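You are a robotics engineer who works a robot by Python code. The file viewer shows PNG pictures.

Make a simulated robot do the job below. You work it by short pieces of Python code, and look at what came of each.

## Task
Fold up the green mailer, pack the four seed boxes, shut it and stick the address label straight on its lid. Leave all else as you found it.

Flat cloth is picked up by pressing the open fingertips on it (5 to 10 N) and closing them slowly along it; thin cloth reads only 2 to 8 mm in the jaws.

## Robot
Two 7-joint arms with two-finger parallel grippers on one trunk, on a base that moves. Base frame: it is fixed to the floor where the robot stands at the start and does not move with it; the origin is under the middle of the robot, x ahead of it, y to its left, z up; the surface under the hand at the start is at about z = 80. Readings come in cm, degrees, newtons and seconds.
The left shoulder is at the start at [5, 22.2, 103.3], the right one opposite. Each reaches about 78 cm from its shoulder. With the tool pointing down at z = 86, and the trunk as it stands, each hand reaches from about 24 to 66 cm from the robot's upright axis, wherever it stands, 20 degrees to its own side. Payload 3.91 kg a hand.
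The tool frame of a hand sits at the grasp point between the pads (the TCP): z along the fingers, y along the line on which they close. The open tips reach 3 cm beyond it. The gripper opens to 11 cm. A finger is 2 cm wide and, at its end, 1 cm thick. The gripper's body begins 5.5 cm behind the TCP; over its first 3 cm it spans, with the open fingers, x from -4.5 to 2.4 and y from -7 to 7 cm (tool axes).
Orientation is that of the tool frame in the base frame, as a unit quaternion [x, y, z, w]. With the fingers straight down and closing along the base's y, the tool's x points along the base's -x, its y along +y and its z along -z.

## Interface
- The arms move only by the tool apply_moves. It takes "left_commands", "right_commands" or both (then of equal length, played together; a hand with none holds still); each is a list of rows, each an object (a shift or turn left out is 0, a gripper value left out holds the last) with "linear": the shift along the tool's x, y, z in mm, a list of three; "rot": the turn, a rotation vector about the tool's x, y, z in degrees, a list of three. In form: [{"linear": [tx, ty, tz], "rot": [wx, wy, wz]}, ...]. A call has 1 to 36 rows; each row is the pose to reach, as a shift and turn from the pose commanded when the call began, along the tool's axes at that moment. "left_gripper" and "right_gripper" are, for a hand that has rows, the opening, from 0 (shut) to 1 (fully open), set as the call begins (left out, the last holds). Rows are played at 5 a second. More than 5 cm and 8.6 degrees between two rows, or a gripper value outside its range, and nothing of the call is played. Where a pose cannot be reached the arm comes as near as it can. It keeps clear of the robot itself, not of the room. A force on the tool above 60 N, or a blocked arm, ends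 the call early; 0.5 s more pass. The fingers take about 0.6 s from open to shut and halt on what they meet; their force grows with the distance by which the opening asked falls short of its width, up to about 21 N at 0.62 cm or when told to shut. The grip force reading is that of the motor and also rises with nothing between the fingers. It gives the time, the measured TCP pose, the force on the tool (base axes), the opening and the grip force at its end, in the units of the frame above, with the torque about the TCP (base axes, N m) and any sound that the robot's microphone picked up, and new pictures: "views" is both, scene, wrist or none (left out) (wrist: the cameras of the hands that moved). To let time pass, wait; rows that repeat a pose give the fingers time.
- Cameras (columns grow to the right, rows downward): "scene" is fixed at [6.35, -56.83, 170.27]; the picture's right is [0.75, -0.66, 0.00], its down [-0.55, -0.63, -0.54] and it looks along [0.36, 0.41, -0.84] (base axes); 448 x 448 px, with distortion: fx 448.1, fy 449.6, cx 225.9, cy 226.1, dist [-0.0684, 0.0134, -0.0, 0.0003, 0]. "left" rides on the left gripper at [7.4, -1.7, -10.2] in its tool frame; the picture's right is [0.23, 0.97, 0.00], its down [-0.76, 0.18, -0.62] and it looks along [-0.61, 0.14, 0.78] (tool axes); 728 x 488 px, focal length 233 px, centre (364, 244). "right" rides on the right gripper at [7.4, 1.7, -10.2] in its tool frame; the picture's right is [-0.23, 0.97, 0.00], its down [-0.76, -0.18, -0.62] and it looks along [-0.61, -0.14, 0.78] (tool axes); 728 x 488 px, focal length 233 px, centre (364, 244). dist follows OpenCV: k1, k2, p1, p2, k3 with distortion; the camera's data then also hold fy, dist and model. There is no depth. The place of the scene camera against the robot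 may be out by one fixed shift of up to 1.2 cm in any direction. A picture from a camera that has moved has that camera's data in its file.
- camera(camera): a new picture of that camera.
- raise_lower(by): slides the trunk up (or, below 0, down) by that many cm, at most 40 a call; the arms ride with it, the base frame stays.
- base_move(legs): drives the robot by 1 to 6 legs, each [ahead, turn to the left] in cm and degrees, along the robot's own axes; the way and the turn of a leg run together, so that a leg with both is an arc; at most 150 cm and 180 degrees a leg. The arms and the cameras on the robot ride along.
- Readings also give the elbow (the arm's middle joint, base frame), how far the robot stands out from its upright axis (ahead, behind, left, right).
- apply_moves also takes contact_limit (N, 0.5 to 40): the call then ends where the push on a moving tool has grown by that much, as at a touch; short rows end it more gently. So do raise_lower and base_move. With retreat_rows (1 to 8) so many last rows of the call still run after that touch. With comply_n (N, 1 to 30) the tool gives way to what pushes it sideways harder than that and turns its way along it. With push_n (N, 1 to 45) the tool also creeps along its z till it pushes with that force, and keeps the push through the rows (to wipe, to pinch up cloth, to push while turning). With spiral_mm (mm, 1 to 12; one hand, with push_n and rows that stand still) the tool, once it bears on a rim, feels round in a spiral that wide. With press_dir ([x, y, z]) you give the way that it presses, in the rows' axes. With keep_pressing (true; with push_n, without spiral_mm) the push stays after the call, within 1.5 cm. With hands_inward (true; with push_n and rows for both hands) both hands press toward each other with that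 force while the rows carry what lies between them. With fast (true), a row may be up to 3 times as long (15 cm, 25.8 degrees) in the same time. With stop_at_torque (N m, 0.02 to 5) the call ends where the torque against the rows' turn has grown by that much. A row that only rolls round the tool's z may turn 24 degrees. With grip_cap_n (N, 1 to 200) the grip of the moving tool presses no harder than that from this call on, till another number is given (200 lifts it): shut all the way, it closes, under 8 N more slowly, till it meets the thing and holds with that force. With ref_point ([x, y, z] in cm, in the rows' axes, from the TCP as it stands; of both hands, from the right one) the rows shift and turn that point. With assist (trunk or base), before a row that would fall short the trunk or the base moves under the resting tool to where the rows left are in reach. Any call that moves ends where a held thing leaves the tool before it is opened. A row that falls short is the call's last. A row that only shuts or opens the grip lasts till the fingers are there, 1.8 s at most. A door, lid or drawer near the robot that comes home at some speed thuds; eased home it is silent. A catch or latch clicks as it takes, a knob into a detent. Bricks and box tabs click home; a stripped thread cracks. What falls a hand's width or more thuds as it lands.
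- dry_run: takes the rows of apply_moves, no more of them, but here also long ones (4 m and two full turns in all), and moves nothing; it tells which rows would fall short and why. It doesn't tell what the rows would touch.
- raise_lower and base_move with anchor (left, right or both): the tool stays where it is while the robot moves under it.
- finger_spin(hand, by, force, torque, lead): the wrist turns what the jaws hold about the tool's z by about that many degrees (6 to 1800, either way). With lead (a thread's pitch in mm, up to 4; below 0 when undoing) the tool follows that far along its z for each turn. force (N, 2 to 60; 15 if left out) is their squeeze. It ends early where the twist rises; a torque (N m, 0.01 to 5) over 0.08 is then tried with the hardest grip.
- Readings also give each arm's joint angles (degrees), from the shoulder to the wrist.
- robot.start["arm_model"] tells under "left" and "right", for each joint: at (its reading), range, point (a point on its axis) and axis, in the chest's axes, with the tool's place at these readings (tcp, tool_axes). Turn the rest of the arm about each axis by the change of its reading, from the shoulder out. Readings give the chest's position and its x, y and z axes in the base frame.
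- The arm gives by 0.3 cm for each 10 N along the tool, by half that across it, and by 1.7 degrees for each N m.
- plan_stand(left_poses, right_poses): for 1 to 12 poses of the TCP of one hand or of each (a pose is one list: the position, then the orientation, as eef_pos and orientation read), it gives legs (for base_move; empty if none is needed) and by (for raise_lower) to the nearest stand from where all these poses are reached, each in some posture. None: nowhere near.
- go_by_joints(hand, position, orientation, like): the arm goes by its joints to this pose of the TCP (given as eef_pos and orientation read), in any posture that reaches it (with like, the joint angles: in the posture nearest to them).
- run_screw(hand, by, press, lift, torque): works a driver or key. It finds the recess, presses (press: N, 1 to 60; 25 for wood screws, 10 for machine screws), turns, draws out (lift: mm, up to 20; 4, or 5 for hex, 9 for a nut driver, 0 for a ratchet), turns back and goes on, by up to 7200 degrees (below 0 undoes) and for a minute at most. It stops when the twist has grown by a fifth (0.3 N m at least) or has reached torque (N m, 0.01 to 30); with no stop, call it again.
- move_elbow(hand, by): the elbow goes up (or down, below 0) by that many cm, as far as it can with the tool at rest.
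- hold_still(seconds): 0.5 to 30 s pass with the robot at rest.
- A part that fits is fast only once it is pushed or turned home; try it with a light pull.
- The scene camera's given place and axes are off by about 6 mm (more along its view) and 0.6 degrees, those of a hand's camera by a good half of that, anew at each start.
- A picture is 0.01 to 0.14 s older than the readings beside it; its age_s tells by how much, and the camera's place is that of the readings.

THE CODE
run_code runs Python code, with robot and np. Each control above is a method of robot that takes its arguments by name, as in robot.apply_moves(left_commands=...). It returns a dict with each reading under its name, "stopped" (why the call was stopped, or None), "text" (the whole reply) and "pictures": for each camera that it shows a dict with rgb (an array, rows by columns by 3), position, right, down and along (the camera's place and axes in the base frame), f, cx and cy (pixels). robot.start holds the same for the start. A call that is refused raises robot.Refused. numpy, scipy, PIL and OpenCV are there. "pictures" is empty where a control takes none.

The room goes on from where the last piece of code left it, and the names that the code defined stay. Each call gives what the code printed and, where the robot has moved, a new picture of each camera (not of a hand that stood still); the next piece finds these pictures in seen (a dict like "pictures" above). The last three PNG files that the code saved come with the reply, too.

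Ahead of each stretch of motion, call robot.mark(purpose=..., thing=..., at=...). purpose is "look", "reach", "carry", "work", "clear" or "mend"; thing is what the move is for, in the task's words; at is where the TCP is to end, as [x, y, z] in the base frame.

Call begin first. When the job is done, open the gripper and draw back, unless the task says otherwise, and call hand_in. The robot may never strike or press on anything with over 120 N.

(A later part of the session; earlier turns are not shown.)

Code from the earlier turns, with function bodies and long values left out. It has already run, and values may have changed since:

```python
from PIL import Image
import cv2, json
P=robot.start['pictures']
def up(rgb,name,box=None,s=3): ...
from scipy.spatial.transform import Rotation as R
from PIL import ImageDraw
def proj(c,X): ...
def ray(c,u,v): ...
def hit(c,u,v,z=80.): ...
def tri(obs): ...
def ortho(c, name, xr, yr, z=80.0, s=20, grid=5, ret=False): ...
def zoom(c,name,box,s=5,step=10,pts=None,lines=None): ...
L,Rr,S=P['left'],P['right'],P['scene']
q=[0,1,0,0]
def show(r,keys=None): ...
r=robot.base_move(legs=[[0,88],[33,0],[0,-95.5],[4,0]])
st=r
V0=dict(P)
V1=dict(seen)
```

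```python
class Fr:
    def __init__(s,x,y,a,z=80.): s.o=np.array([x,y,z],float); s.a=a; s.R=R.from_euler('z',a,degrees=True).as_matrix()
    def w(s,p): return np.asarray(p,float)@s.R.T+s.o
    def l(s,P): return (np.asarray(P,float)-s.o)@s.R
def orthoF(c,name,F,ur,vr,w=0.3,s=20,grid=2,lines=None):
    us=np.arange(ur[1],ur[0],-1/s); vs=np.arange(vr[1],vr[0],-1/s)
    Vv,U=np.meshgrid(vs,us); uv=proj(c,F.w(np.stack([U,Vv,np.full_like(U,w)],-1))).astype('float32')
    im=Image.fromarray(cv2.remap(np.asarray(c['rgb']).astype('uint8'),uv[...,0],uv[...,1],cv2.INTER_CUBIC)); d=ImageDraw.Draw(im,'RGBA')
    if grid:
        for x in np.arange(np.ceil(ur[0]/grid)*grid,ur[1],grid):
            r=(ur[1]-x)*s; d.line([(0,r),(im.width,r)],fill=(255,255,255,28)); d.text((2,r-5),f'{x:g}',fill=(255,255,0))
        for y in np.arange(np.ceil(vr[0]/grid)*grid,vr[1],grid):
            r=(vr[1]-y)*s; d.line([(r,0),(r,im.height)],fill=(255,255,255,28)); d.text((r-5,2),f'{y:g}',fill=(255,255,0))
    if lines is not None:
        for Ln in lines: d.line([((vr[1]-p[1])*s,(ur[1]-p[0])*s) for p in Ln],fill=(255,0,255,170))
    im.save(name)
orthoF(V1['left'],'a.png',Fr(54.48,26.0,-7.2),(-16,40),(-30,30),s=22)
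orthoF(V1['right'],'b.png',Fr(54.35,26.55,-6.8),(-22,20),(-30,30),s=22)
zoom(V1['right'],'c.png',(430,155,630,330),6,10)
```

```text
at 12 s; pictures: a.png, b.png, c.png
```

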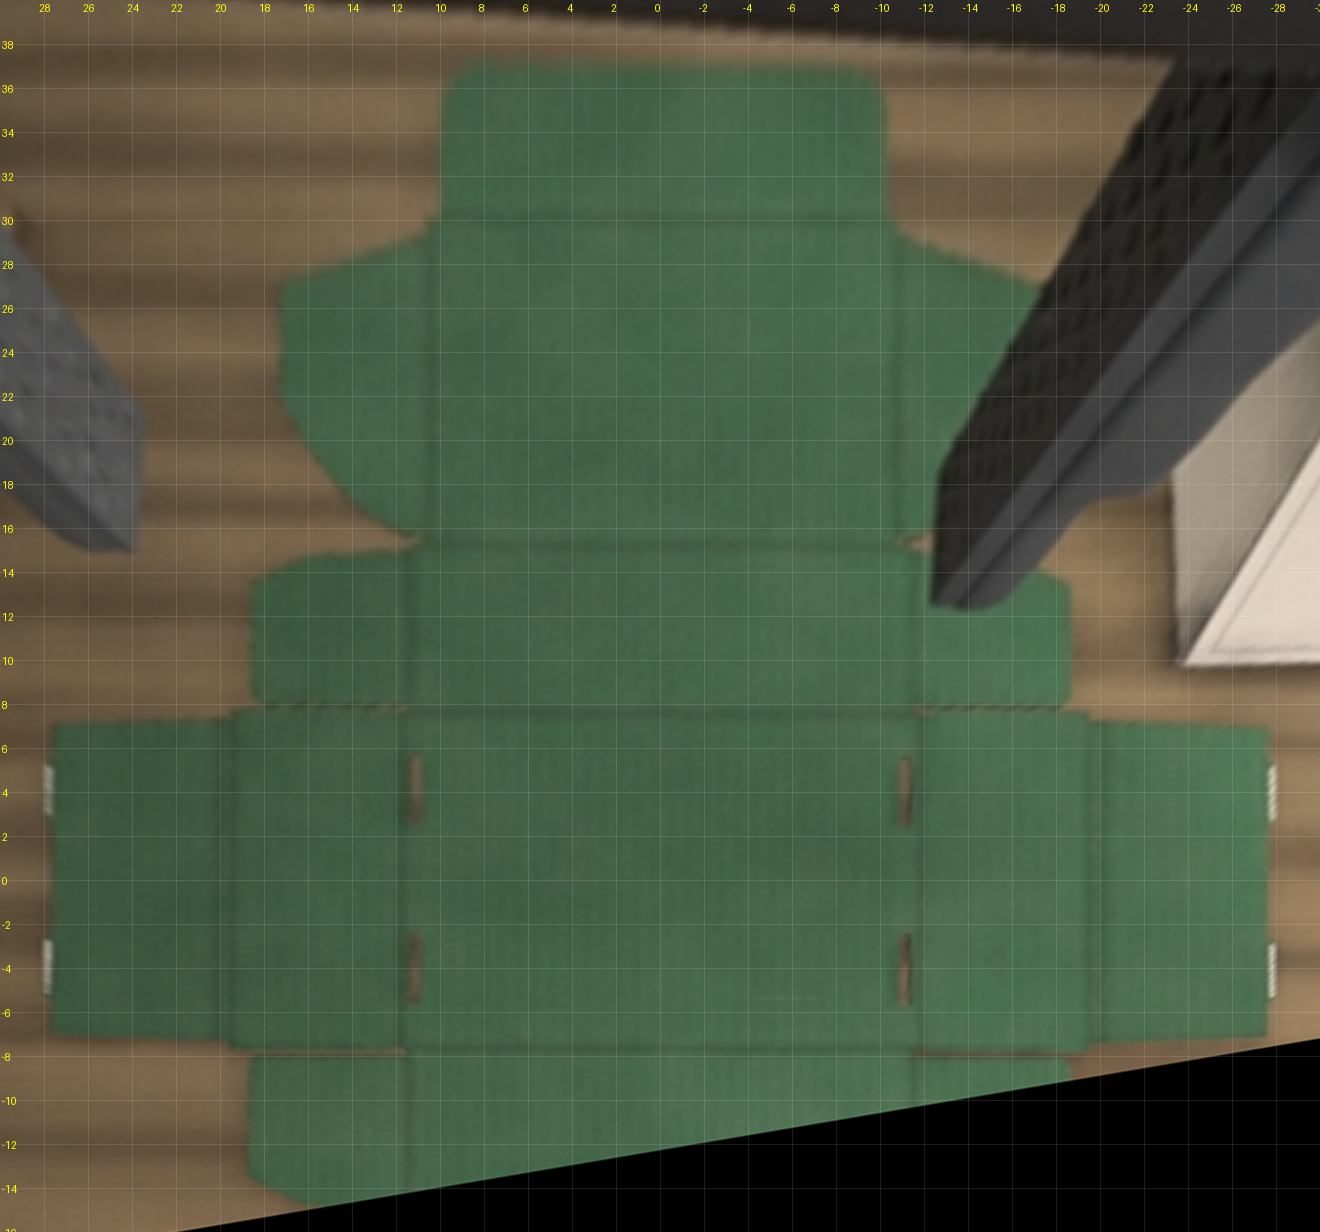

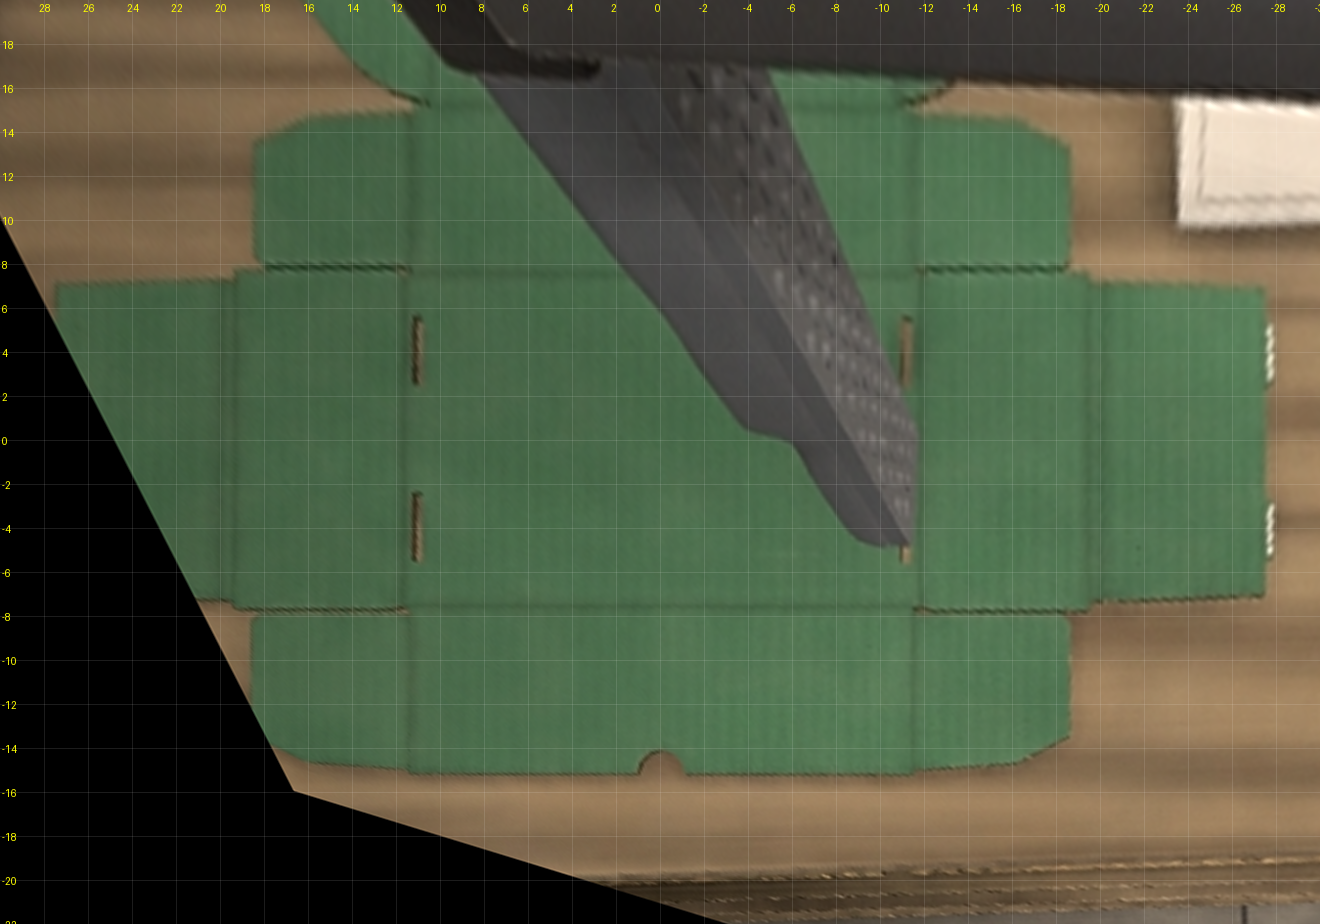

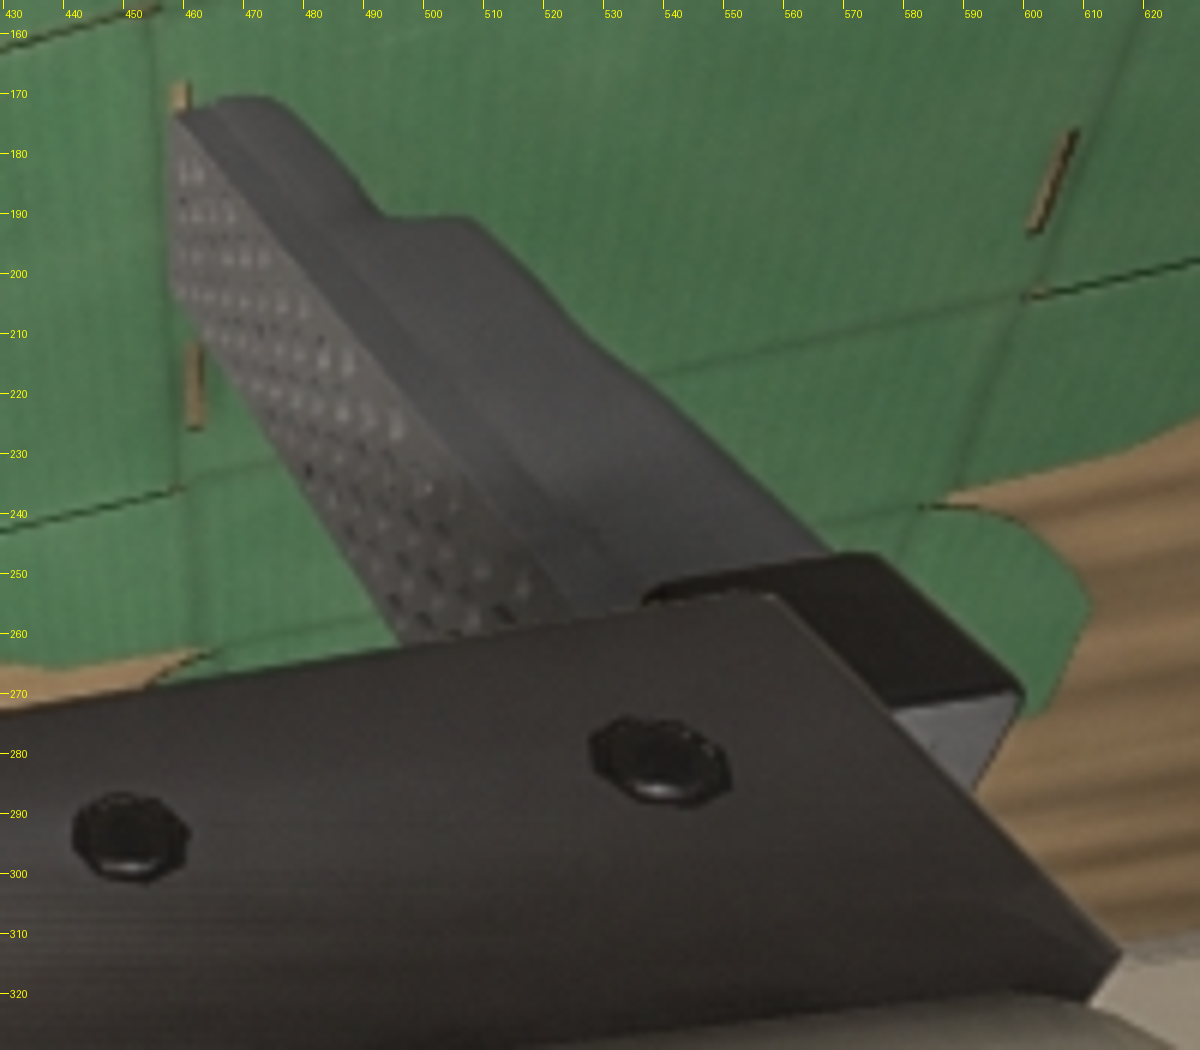

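```python
from scipy.spatial.transform import Slerp
from scipy.optimize import least_squares
nrm=lambda a:np.asarray(a,float)/np.linalg.norm(a)
B=Fr(54.4,26.25,-7.0)
def ori(z,x,F=None):
    F=F or B; z=nrm(z); x=np.asarray(x,float); x=nrm(x-z*(x@z)); return R.from_matrix(F.R@np.stack([x,np.cross(z,x),z],1))
def pose(p,Ro,tip=(0,0,3),F=None):
    F=F or B; return (F.w(p)-Ro.apply(np.array(tip,float)),Ro)
def meas(h,r=None):
    r=r or st; return (np.array(r[h+'_eef_pos'],float),R.from_quat(r[h+'_orientation']))
cmd={h:meas(h) for h in('left','right')}
def rows_from(p0,ps):
    Ri=p0[1].inv(); return [{'linear':[float(a) for a in Ri.apply(p[0]-p0[0])*10],'rot':[float(a) for a in (Ri*p[1]).as_rotvec(degrees=True)]} for p in ps]
def cost(a,b,cm,deg): return max(np.linalg.norm(a[0]-b[0])/cm,np.degrees((a[1].inv()*b[1]).magnitude())/deg,1e-6)
def lerp(a,b,t): return (a[0]+(b[0]-a[0])*t,a[1]*R.from_rotvec((a[1].inv()*b[1]).as_rotvec()*t))
def plen(p0,ws,cm,deg): 
    k=[p0]+list(ws); return np.concatenate([[0],np.cumsum([cost(a,b,cm,deg) for a,b in zip(k[:-1],k[1:])])])
def samp(p0,ws,n,cm,deg,ease=True):
    k=[p0]+list(ws); c=plen(p0,ws,cm,deg)
    wgt=np.ones(n)
    if ease and n>=5: wgt[0]=.6; wgt[-2]=.8; wgt[-1]=.4
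    out=[]
    for s in np.cumsum(wgt)/wgt.sum()*c[-1]:
        i=min(max(np.searchsorted(c,s-1e-9)-1,0),len(k)-2); out.append(lerp(k[i],k[i+1],min(1,(s-c[i])/(c[i+1]-c[i]))))
    return out
def rep(r,F=None):
    F=F or B
    for h in('left','right'):
        p,Ro=meas(h,r); print(h[0].upper(),'tip',F.l(p+Ro.apply([0,0,3])).round(2),'F',(np.array(r[h+'_wrist_force'])@F.R).round(1),'T',(np.array(r[h+'_wrist_torque'])@F.R).round(2),'w',r[h+'_gripper_width'],'g',r[h+'_grasp_force'],'err',(F.R.T@(p-cmd[h][0])).round(2),round(np.degrees((Ro.inv()*cmd[h][1]).magnitude()),1))
    skip=('left_eef','right_eef','left_ori','right_ori','left_wrist_force:','right_wrist_force:','left_wrist_torque:','right_wrist_torque:','left_grip','right_grip','left_grasp','right_grasp','left_joint','right_joint','left_elbow','right_elbow','trunk travel','robot x','stands out','chest','clock')
    ex=[l for l in r['text'].split('\n') if not l.startswith(skip)]
    if ex: print('  >>',' | '.join(ex))
def jrep(r=None):
    r=r or st
    for k in('left_joint angles','left_elbow','right_joint angles','right_elbow','chest position','robot x, y, heading'): print(k,r[k],end='; ')
    print()
def mk(left,right,cm,deg,ease,hold,raw):
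    W={h:w for h,w in(('left',left),('right',right)) if w is not None}
    if raw: return {h:list(w)+[w[-1]]*hold for h,w in W.items()}
    n=max(plen(cmd[h],w,cm,deg)[-1] for h,w in W.items()); n=int(np.ceil(n+(1.2 if ease and n>3 else 0)))
    return {h:samp(cmd[h],w,max(n,1),cm,deg,ease)+[w[-1]]*hold for h,w in W.items()}
def dry(left=None,right=None):
    kw={h+'_commands':rows_from(cmd[h],w) for h,w in(('left',left),('right',right)) if w is not None}
    print('DRY',robot.dry_run(**kw)['text'].replace('\n',' | '))
def go(left=None,right=None,lg=None,rg=None,cm=4.,deg=8.,ease=True,hold=0,raw=False,quiet=False,**kw):
    global st
    if left is None and lg is not None: left=[cmd['left']]
    if right is None and rg is not None: right=[cmd['right']]
    W=mk(left,right,cm,deg,ease,hold,raw); n=len(next(iter(W.values())))
    for i in range(0,n,36):
        a={h+'_commands':rows_from(cmd[h],w[i:i+36]) for h,w in W.items()}
        if lg is not None: a['left_gripper']=float(min(1,lg/11))
        if rg is not None: a['right_gripper']=float(min(1,rg/11))
        st=robot.apply_moves(**a,**kw)
        for h,w in W.items():
            cmd[h]=w[i:i+36][-1]
            if st['stopped'] or 'push_n' in kw or 'comply_n' in kw: sync(h)
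        if st['stopped']: break
    if not quiet or st['stopped']: rep(st)
    return st
def sync(h):
    p,Ro=meas(h); f=Ro.inv().apply(np.array(st[h+'_wrist_force'],float))
    if np.linalg.norm(f)<1.5: f=f*0
    cmd[h]=(p-Ro.apply(f*np.array([.015,.015,.03])),Ro)
def mark(purpose,thing,p): robot.mark(purpose=purpose,thing=thing,at=[round(float(a),1) for a in p[0]])
def camtool(c,h,r):
    p,Ro=meas(h,r); return Ro.inv().apply(c['position']-p),[Ro.inv().apply(c[k]) for k in('right','down','along')]
for h in('left','right'):
    print(camtool(V1[h],h,st))
    p,Ro=meas(h); print(h,[proj(V1[h],p+Ro.apply([a,b,3])).round(1) for b in(5.5,-5.5) for a in(1,-1)])
sd=lambda a:np.sin(np.radians(a)); cd=lambda a:np.cos(np.radians(a))
DN=ori([0,0,-1],[-1,0,0]); RU=ori([sd(2),0,-cd(2)],[0,-1,0])
print(RU.apply([0,1,0]))
dry(left=[pose([3.5,7,1],DN)],right=[pose([-16,-6,1.5],RU,(0,5,3))])
zoom(V1['right'],'a.png',(250,200,310,260),12,5);zoom(V1['left'],'b.png',(230,160,290,220),12,5);zoom(V1['left'],'c.png',(425,200,485,260),12,5)
```

```text
(array([  7.30068993,  -1.80779604, -10.08      ]), [array([ 0.22817863,  0.97360121, -0.0014    ]), array([-0.7626966 ,  0.17783181, -0.6219    ]), array([-0.60512398,  0.1430374 ,  0.7832    ])])
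left [array([451.4, 212.7]), array([438.4, 236.8]), array([276.9, 175.3]), array([276.8, 205.1])]
(array([  7.4239955 ,   1.70504861, -10.17      ]), [array([-2.27773472e-01,  9.73700234e-01,  8.00000000e-04]), array([-0.7617745 , -0.17774304, -0.6229    ]), array([-0.60636436, -0.14250544,  0.7822    ])])
right [array([452.3, 175.9]), array([452.3, 205.4]), array([279.1, 212.9]), array([291.8, 236.8])]
[-0.99194152  0.1217951  -0.0348995 ]
DRY every row is in reach
at 12 s; pictures: scene, a.png, b.png, c.png
```

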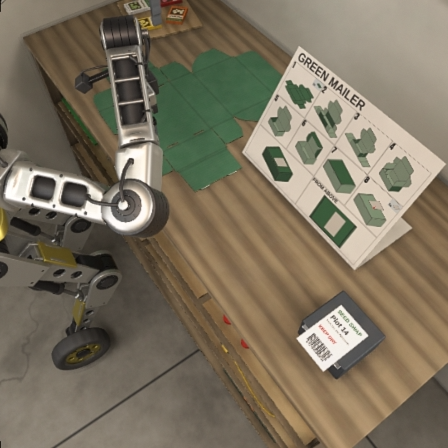

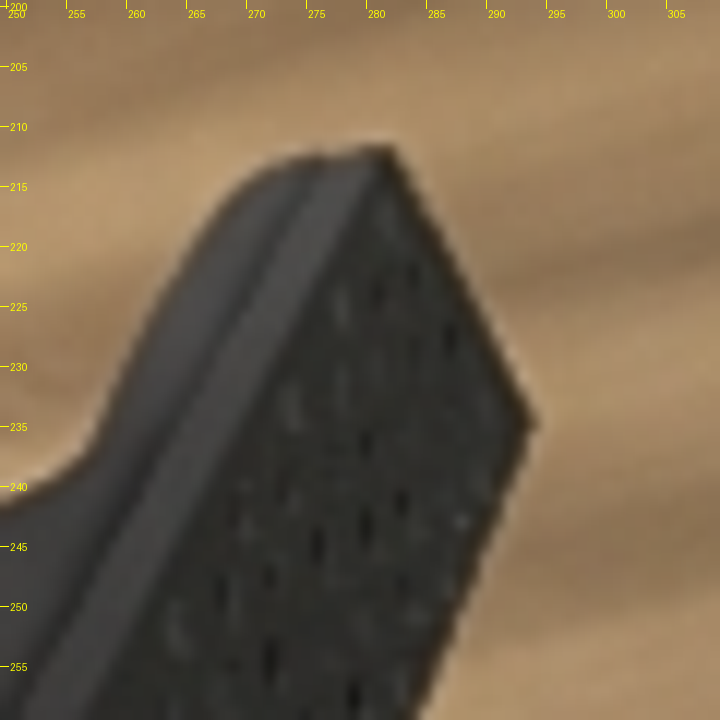

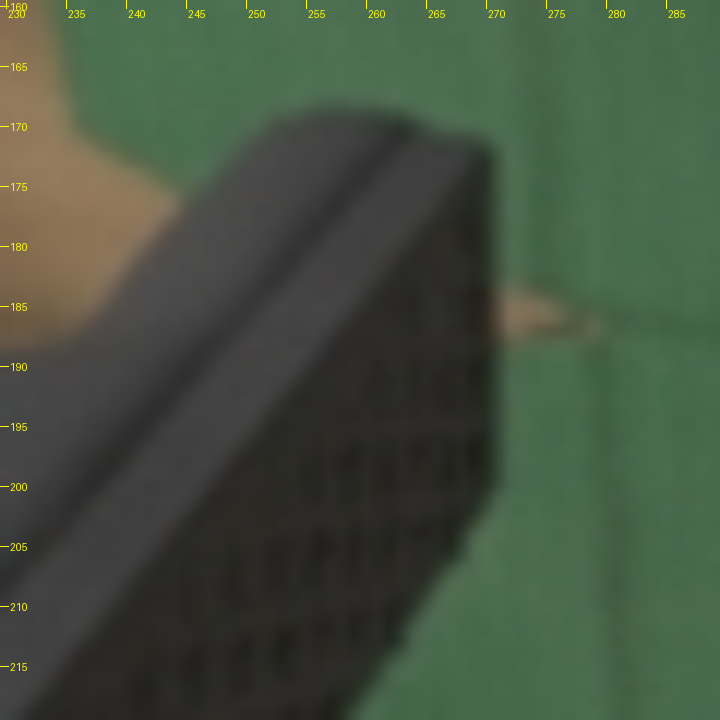

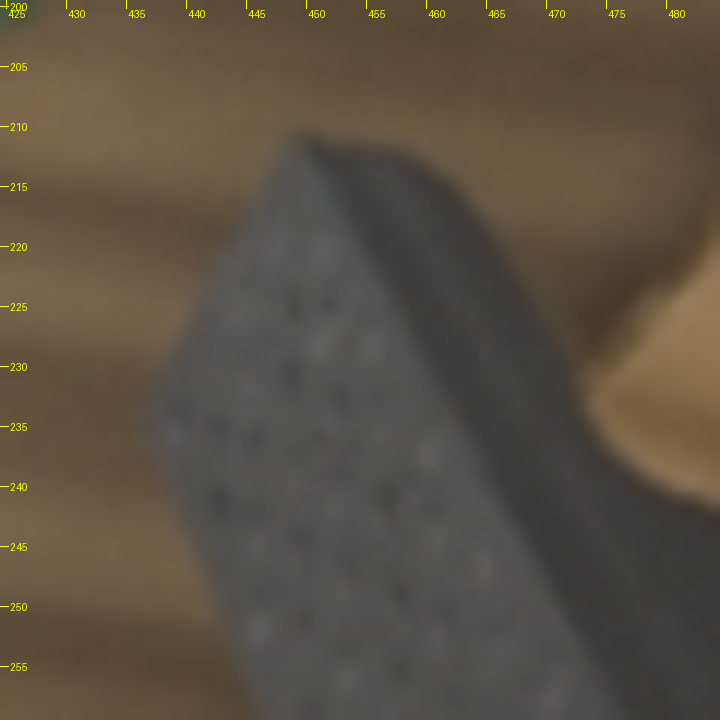

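```python
from scipy.ndimage import map_coordinates
CAL={k:np.zeros(6) for k in('left','right','scene')}
def fix(c,k,cal=None):
    d=CAL[k] if cal is None else cal
    M=np.stack([c['right'],c['down'],c['along']],1); M=R.from_matrix(M).as_matrix(); o=dict(c)
    o['position']=np.asarray(c['position'])+M@d[:3]; M=M@R.from_rotvec(d[3:],degrees=True).as_matrix()
    o['right'],o['down'],o['along']=M.T; return o
def green(c):
    a=np.asarray(c['rgb']).astype(float); return (a[...,1]-a[...,0])/(a.sum(-1)+20)*3
D0=dict(uf=15.15,vi=27.55,ui0=7.35,ui1=7.05,ve=18.6,vs=11.1,us0=2.5,us1=5.6,ut=37.1,vt=10.1,vd=17.3,sw=.25)
def edges(D):
    E=[]
    for s in(1,-1):
        E+=[((-D['uf'],s*2),(-D['uf'],s*11),(-1,0),5)]
        E+=[((-2.2,s*D['vi']),(2.2,s*D['vi']),(0,s),4),((D['ut'],s*1),(D['ut'],s*8),(1,0),3),((31,s*D['vt']),(35,s*D['vt']),(0,s),3),((22.5,s*D['vd']),(26.5,s*D['vd']),(0,s),3)]
        for t in(1,-1):
            E+=[((t*8.8,s*D['ve']),(t*13,s*D['ve']),(0,s),4)]
            f=lambda v:D['ui0']+(D['ui1']-D['ui0'])*(v-20)/7.5
            E+=[((t*f(20.8),s*20.8),(t*f(26.8),s*26.8),(t,0),5)]
    P_=[];N_=[]
    for a,b,n,k in E:
        for t in np.linspace(0,1,k): P_.append([*(np.array(a)*(1-t)+np.array(b)*t),0]); N_.append([*n,0])
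    return np.array(P_,float),np.array(N_,float)
def findedges(c,F,D,rng=.9):
    G=green(c); P_,N_=edges(D); out=[]; ts=np.linspace(-rng,rng,61); rgb=np.asarray(c['rgb']).astype(float)
    for i,(p,n) in enumerate(zip(P_,N_)):
        uv=proj(c,F.w(p+ts[:,None]*n))
        if uv.min()<1 or uv[:,0].max()>G.shape[1]-2 or uv[:,1].max()>G.shape[0]-2: continue
        col=np.stack([map_coordinates(rgb[...,k],[uv[:,1],uv[:,0]],order=1) for k in range(3)],1)
        g=col[:,1]-col[:,0]
        if g[:6].min()<15 or g[-6:].max()>-10: continue
        th=(g[:8].mean()+g[-8:].mean()*.75)/2; j=np.argmax(g<th); t=ts[j-1]+(ts[j]-ts[j-1])*(g[j-1]-th)/(g[j-1]-g[j])
        out.append((i,proj(c,F.w(p+t*n))))
    return out
FT={'right':[(458.3,173),(457.8,202.5),(281.8,211.6),(294,235)],'left':[(448.7,210.7),(436,234.3),(270.5,171.3),(270.7,200.3)]}
NOM={'left':dict(position=np.array([7.4,-1.75,-10.15]),right=np.array([.2282,.9736,0]),down=np.array([-.7619,.1786,-.6225]),along=np.array([-.6061,.1421,.7826]),f=233.3,cx=364,cy=244),
     'right':dict(position=np.array([7.4,1.75,-10.15]),right=np.array([-.2282,.9736,0]),down=np.array([-.7619,-.1786,-.6225]),along=np.array([-.6061,-.1421,.7826]),f=233.3,cx=364,cy=244)}
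VIEWS=[(k,V[k]) for V in(V0,V1) for k in('left','right','scene')]
DK=['uf','vi','ui0','ui1','ve','ut','vt','vd']
def bundle(x0,zp=(80.2,.3),it=3):
    x=x0.copy()
    def un(x):
        D=dict(D0); D.update(zip(DK,x[22:30])); return dict(left=x[:6],right=x[6:12],scene=x[12:18]),Fr(*x[18:22]),D
    for _ in range(it):
        cal,F,D=un(x); obs=[findedges(fix(c,k,cal[k]),F,D) for k,c in VIEWS]
        def res(x):
            cal,F,D=un(x); P_,N_=edges(D); T_=np.cross(N_,[0,0,1]); r=[]
            for (k,c),o in zip(VIEWS,obs):
                if not o: continue
                cc=fix(c,k,cal[k]); i=[a for a,_ in o]; uv=np.array([b for _,b in o])
                a=proj(cc,F.w(P_[i])); t=proj(cc,F.w(P_[i]+.1*T_[i]))-a; t/=np.linalg.norm(t,axis=1)[:,None]
                r+=list(((uv-a)[:,0]*t[:,1]-(uv-a)[:,1]*t[:,0])/.6)
            for k in FT:
                pp=np.array([[a*x[30],b*x[31],x[32]] for b in(1,-1) for a in(1,-1)])
                r+=list((proj(fix(NOM[k],k,cal[k]),pp)-FT[k]).ravel()/.7)
            r+=list(x[:12]/np.tile([.2]*3+[.25]*3,2))+list(x[12:18]/np.array([.9,.9,1.2,.5,.5,.5]))+[(x[21]-zp[0])/zp[1],(x[30]-1)/.05,(x[31]-5.5)/.05,(x[32]-3)/.08]
            return np.array(r)
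        s=least_squares(res,x,loss='soft_l1'); x=s.x
    print([len(o) for o in obs],'rms',np.sqrt(np.mean(s.fun**2)).round(2)); cal,F,D=un(x)
    print({k:v.round(2) for k,v in cal.items()},F.o.round(2),round(F.a,2),{k:round(D[k],2) for k in DK},x[30:].round(2))
    return x,cal,F,D
x0=np.zeros(33); x0[18:22]=[54.4,26.25,-7,80.2]; x0[22:30]=[D0[k] for k in DK]; x0[30:]=[1,5.5,3]
# first guess for the scene camera from slot centres
sp=[((-4.05,-11.1),(60+565/5-.5,724/5-.5)),((4.05,-11.1),(60+694/5-.5,662/5-.5)),((-4.05,11.1),(60+373/5-.5,486/5-.5)),((4.05,11.1),(60+497/5-.5,433/5-.5)),((30.1,10.3),(60+878/5-.5,287/5-.5))]
s=least_squares(lambda d:np.concatenate([(proj(fix(S,'scene',d),B.w([[*a,.2] for a,_ in sp]))-[b for _,b in sp]).ravel()/.5,d/np.array([.9,.9,1.2,.5,.5,.5])]),np.zeros(6)); print(s.x.round(2),s.fun.round(1))
x0[12:18]=s.x
xb,cal,F0,D=bundle(x0)
```

```text
[-0.41  0.29  2.45 -0.39 -0.5  -0.88] [-0.3 -0.   0.4  0.1  0.7 -0.   0.5  0.2 -1.6 -0.2 -0.5  0.3  2.  -0.8
 -1.  -1.8]
[56, 9, 39, 52, 45, 44] rms 0.38
{'left': array([ 0.13,  0.19,  0.09, -0.01,  0.31, -0.32]), 'right': array([-0.29,  0.04,  0.  , -0.41, -0.02,  0.11]), 'scene': array([ 0.35, -0.57,  1.87, -0.73, -0.67, -0.87])} [54.7  26.24 80.25] -6.92 {'uf': np.float64(15.27), 'vi': np.float64(27.63), 'ui0': np.float64(7.32), 'ui1': np.float64(7.03), 've': np.float64(18.66), 'ut': np.float64(37.18), 'vt': np.float64(10.14), 'vd': np.float64(17.4)} [0.98 5.6  3.01]
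at 12 s; pictures: none, as the robot has not moved
```

```python
CAL=cal; B=Fr(54.65,26.24,-6.95,80.05)
DN=ori([0,0,-1],[-1,0,0]); RU=ori([sd(2),0,-cd(2)],[0,-1,0])
pl=pose([3.5,6.5,1.0],DN); pr=pose([-16.0,-6,1.2],RU,(0,5,3))
mark('reach','green mailer: base and front wall',pr)
r=go(left=[pl],right=[pr],lg=8.5,rg=10,views='both'); jrep()
V2=dict(r['pictures'])
```

```text
L tip [3.6  6.5  0.95] F [-0.1 -0.1 -0.3] T [0.02 0.01 0.  ] w 8.49 g 0.0 err [ 0.09 -0.01 -0.05] 0.4
R tip [-11.01  -6.15   1.41] F [-0.2 -0.  -0.2] T [-0.01 -0.01 -0.01] w 10.02 g 0.1 err [-0.   -0.14  0.04] 0.2
  >> left joints allow a turn about the tool's z of: [40.0, -290.0] | right joints allow a turn about the tool's z of: [190.0, -160.0]
left_joint angles [87.4, 22.6, -99.9, 75.5, -89.7, 79.0, -123.5]; left_elbow [44.39, 56.68, 108.26]; right_joint angles [78.7, 21.8, -90.2, 106.3, 76.8, -88.5, -9.1]; right_elbow [32.43, -5.46, 104.74]; chest position [6.1, 31.57, 110.17]; robot x, y, heading [6.22, 31.56, -10.8];
at 15 s; pictures: scene, right, left
```

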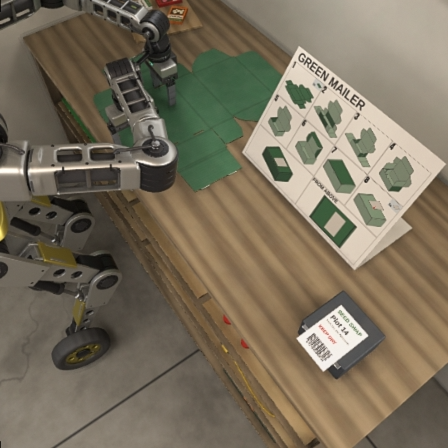

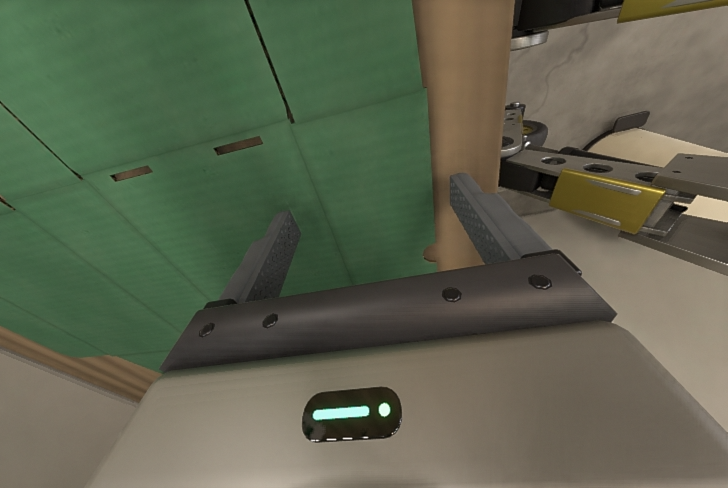

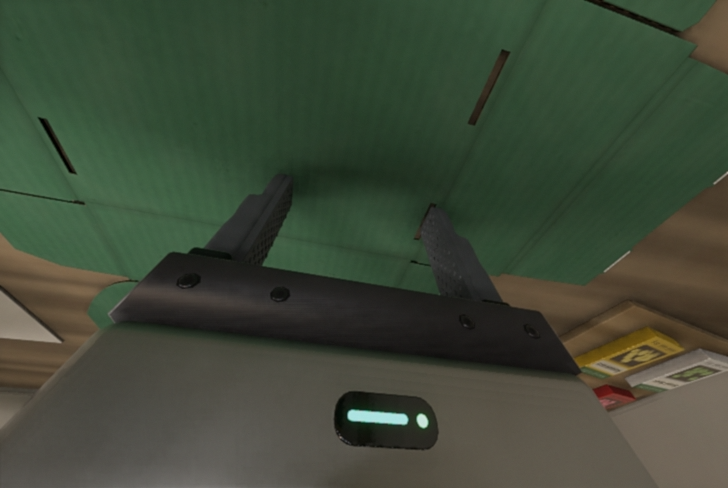

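```python
VIEWS+=[(k,V2[k]) for k in('left','right')]
xb,cal,F0,D=bundle(xb); CAL=cal
orthoF(fix(V2['right'],'right'),'a.png',Fr(*F0.o[:2],F0.a,F0.o[2]),(-20,10),(-18,4),w=0,s=40,grid=1)
mark('work','green mailer: hold base, touch front wall edge',pose([-16,-6,0],RU,(0,5,3)))
r=go(left=[pose([3.5,6.0,0.3],DN)],lg=8,cm=.5,quiet=True)
r=go(left=[cmd['left']]*5,raw=True,push_n=16,keep_pressing=True)
r=go(right=[pose([-16.0,-6,w],RU,(0,5,3)) for w in (.7,.45,.3,.2,.1,0,-.1,-.2,-.3,-.4)],raw=True,contact_limit=2.5,views='wrist')
```

```text
[56, 9, 38, 52, 44, 43, 10, 11] rms 0.44
{'left': array([ 0.17,  0.1 , -0.06, -0.29,  0.19, -0.33]), 'right': array([-0.3 , -0.01, -0.09, -0.6 , -0.04,  0.2 ]), 'scene': array([ 0.04, -0.64,  1.49, -0.75, -0.49, -0.84])} [54.75 26.19 80.38] -7.0 {'uf': np.float64(15.28), 'vi': np.float64(27.61), 'ui0': np.float64(7.34), 'ui1': np.float64(7.05), 've': np.float64(18.66), 'ut': np.float64(37.32), 'vt': np.float64(10.15), 'vd': np.float64(17.4)} [0.99 5.65 3.05]
L tip [3.52 6.02 0.22] F [-2.7  3.  15.6] T [-0.01  0.13  0.02] w 7.97 g 0.0 err [-0.04  0.04  0.47] 0.0
R tip [-11.06  -6.13   1.42] F [-0.3 -0.6 -0.1] T [-0.03  0.02  0.02] w 10.02 g 0.1 err [-0.05 -0.13  0.05] 0.2
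  >> left_mean force: [-2.03, 2.73, 13.71] | left_still pressing with: 16 | right_mean force: [0.17, 0.1, 0.13] | left joints allow a turn about the tool's z of: [40.0, -290.0]
L tip [3.52 6.02 0.22] F [-1.4  3.2 14.8] T [-0.05  0.13 -0.05] w 7.97 g 0.1 err [-0.04  0.04  0.47] 0.0
R tip [-11.1   -6.09   0.08] F [-0.   0.3  1.2] T [-0.04  0.08  0.02] w 10.01 g 0.0 err [0. 0. 0.] 0.0
  >> left_still pressing with: 16 | right joints allow a turn about the tool's z of: [190.0, -160.0] | stopped in row 10 (right hand): the force on the tool changed by as much as was asked; the commanded pose now lies on the row's line, as far along as the tool got
at 19 s; pictures: scene, right, left, a.png
```

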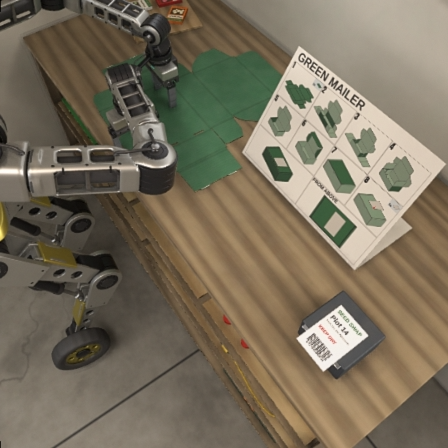

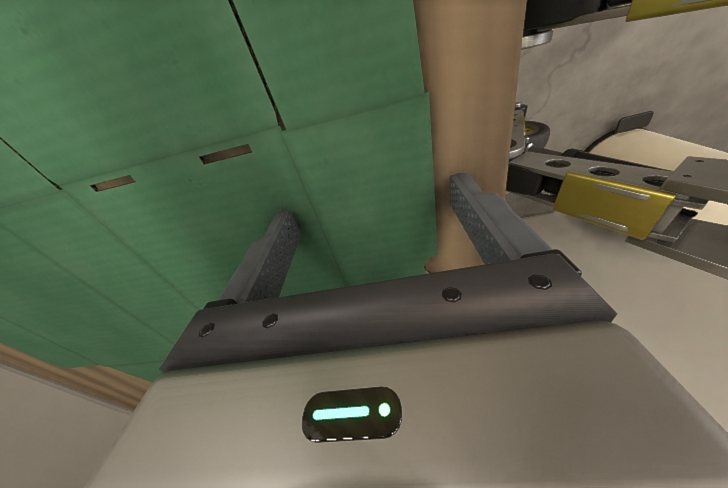

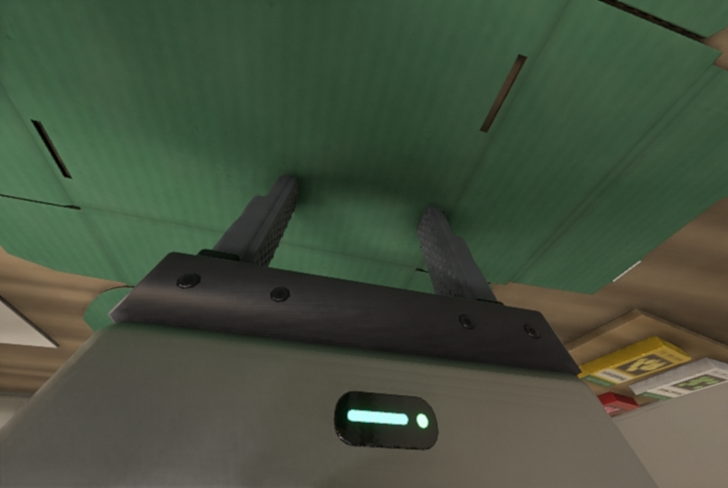

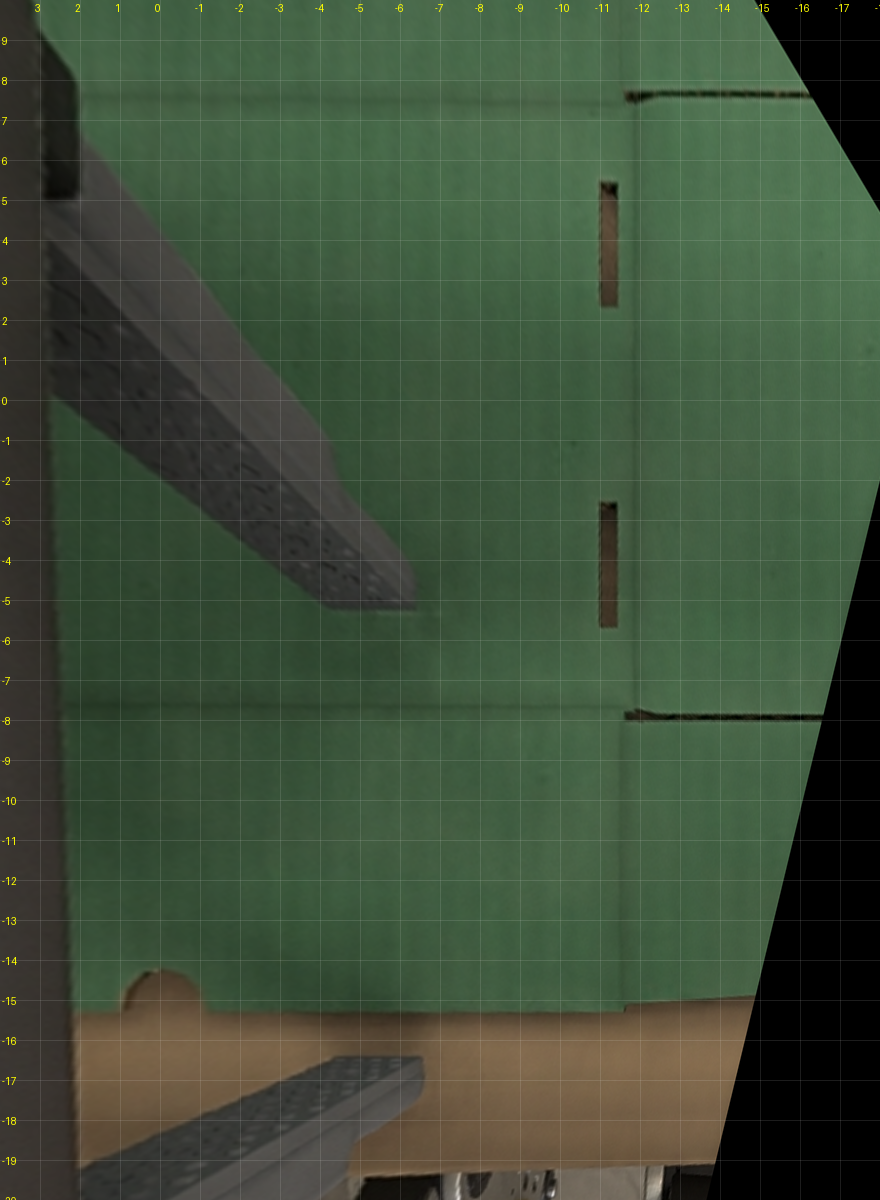

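```python
B=Fr(54.75,26.2,-7.0,80.0)
def tipof(h,tip=(0,0,3),m=False,F=None):
    p,Ro=meas(h) if m else cmd[h]; return (F or B).l(p+Ro.apply(np.array(tip,float)))
t0=tipof('right',(0,5,3)); print(t0)
mark('work','green mailer: fold front wall',pose([-13,-6,5],RU,(0,5,3)))
r=go(right=[pose(t0+[d,0,0],RU,(0,5,3)) for d in(.3,.55,.75,.9,1.0,1.1,1.2,1.3,1.4,1.5)],raw=True,contact_limit=6,views='wrist')
print(tipof('right',(0,5,3),True),tipof('right',(0,5,3)))
zoom(r['pictures']['right'],'a.png',(400,140,520,280),8)
```

```text
[-16.19391159  -6.06501928  -0.03118898]
L tip [3.5  6.1  0.33] F [ 0.6  1.7 16.4] T [0.11 0.11 0.1 ] w 7.96 g 0.0 err [0.03 0.09 0.53] 0.3
R tip [-10.05  -6.1    0.22] F [-3.2 -1.1  0.9] T [-0.02  0.14 -0.01] w 10.07 g 1.2 err [-0.05 -0.02  0.03] 0.0
  >> left_still pressing with: 16 | right joints allow a turn about the tool's z of: [200.0, -160.0] | stopped in row 10 (right hand): the force on the tool changed by as much as was asked; the commanded pose now lies on the row's line, as far along as the tool got
[-15.04530276  -6.14687494   0.07848762] [-14.99702826  -6.13047677   0.05019382]
at 22 s; pictures: scene, right, a.png
```

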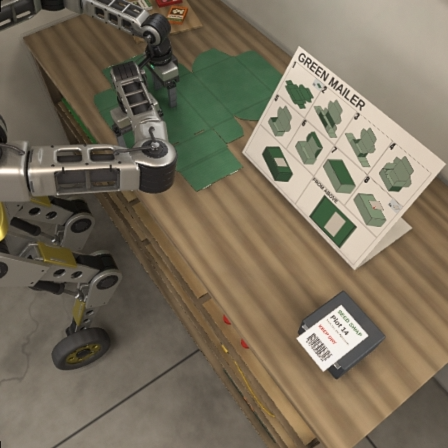

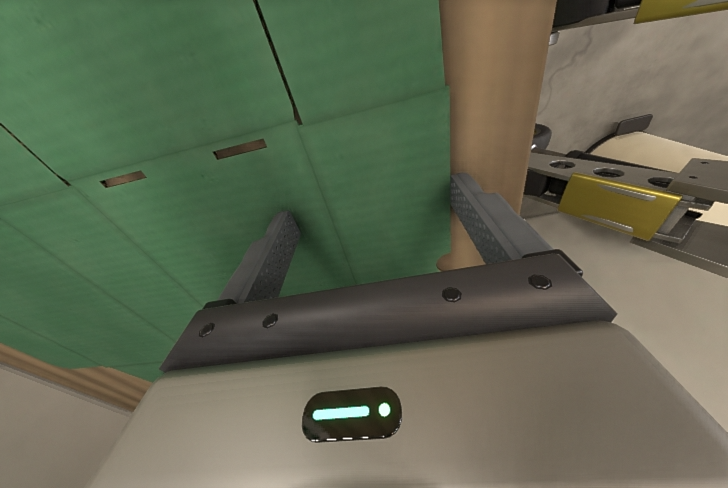

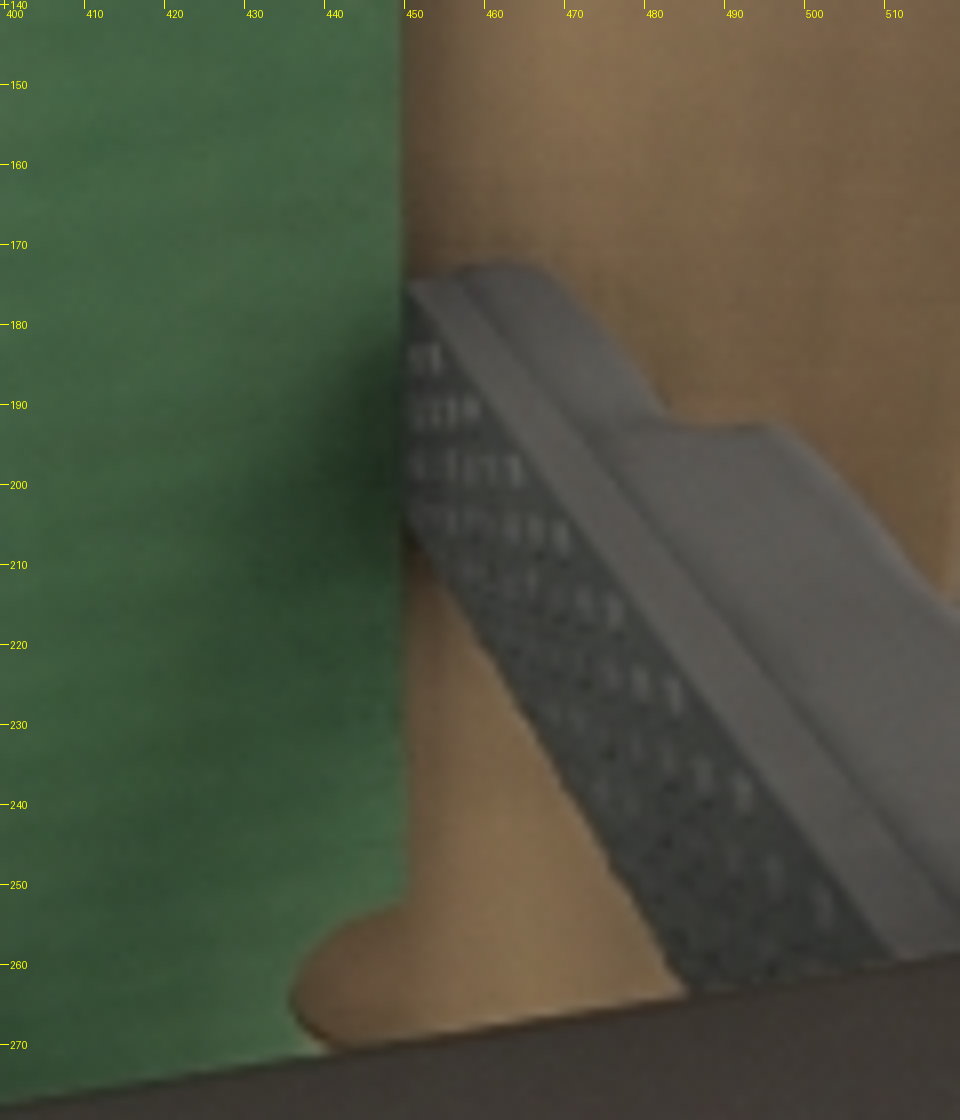

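```python
t0=tipof('right',(0,5,3)); uc=-7.55; rad=uc-t0[0]-.12
arc=lambda a,rad:[uc-rad*cd(a),t0[1],t0[2]+rad*sd(a)]
r=go(right=[pose(arc(a,rad),RU,(0,5,3)) for a in(0,2,5,9,14,19,24,29,33,35,35,35)],raw=True,views='wrist')
```

```text
L tip [3.5  6.1  0.33] F [-2.1  2.1 15.7] T [0.05 0.13 0.09] w 7.96 g 0.1 err [0.03 0.09 0.53] 0.3
R tip [-8.43 -6.15  4.5 ] F [-0.7 -0.5  0.1] T [ 0.03 -0.02  0.01] w 9.98 g 0.1 err [ 0.1  -0.03  0.07] 0.6
  >> left_mean force: [-0.4, 1.73, 16.24] | left_still pressing with: 16 | right_mean force: [0.07, 0.14, 0.0] | right joints allow a turn about the tool's z of: [190.0, -160.0]
at 25 s; pictures: scene, right
```

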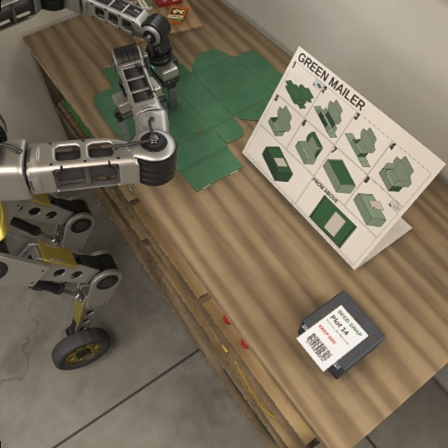

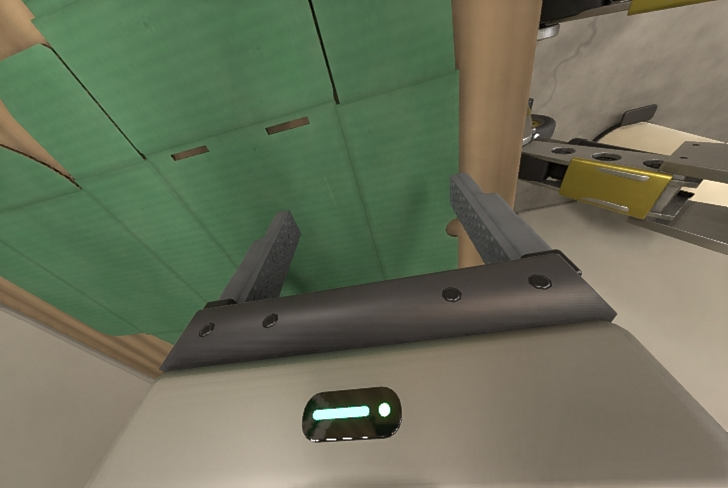

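```python
c=fix(r['pictures']['right'],'right')
orthoF(c,'a.png',B,(-18,10),(-19,4),w=.3,s=40,grid=1)
orthoF(fix(robot.camera(camera='left')['pictures']['left'],'left'),'b.png',B,(-6,16),(-14,22),w=.3,s=32,grid=1)
```

```text
at 25 s; pictures: a.png, b.png
```

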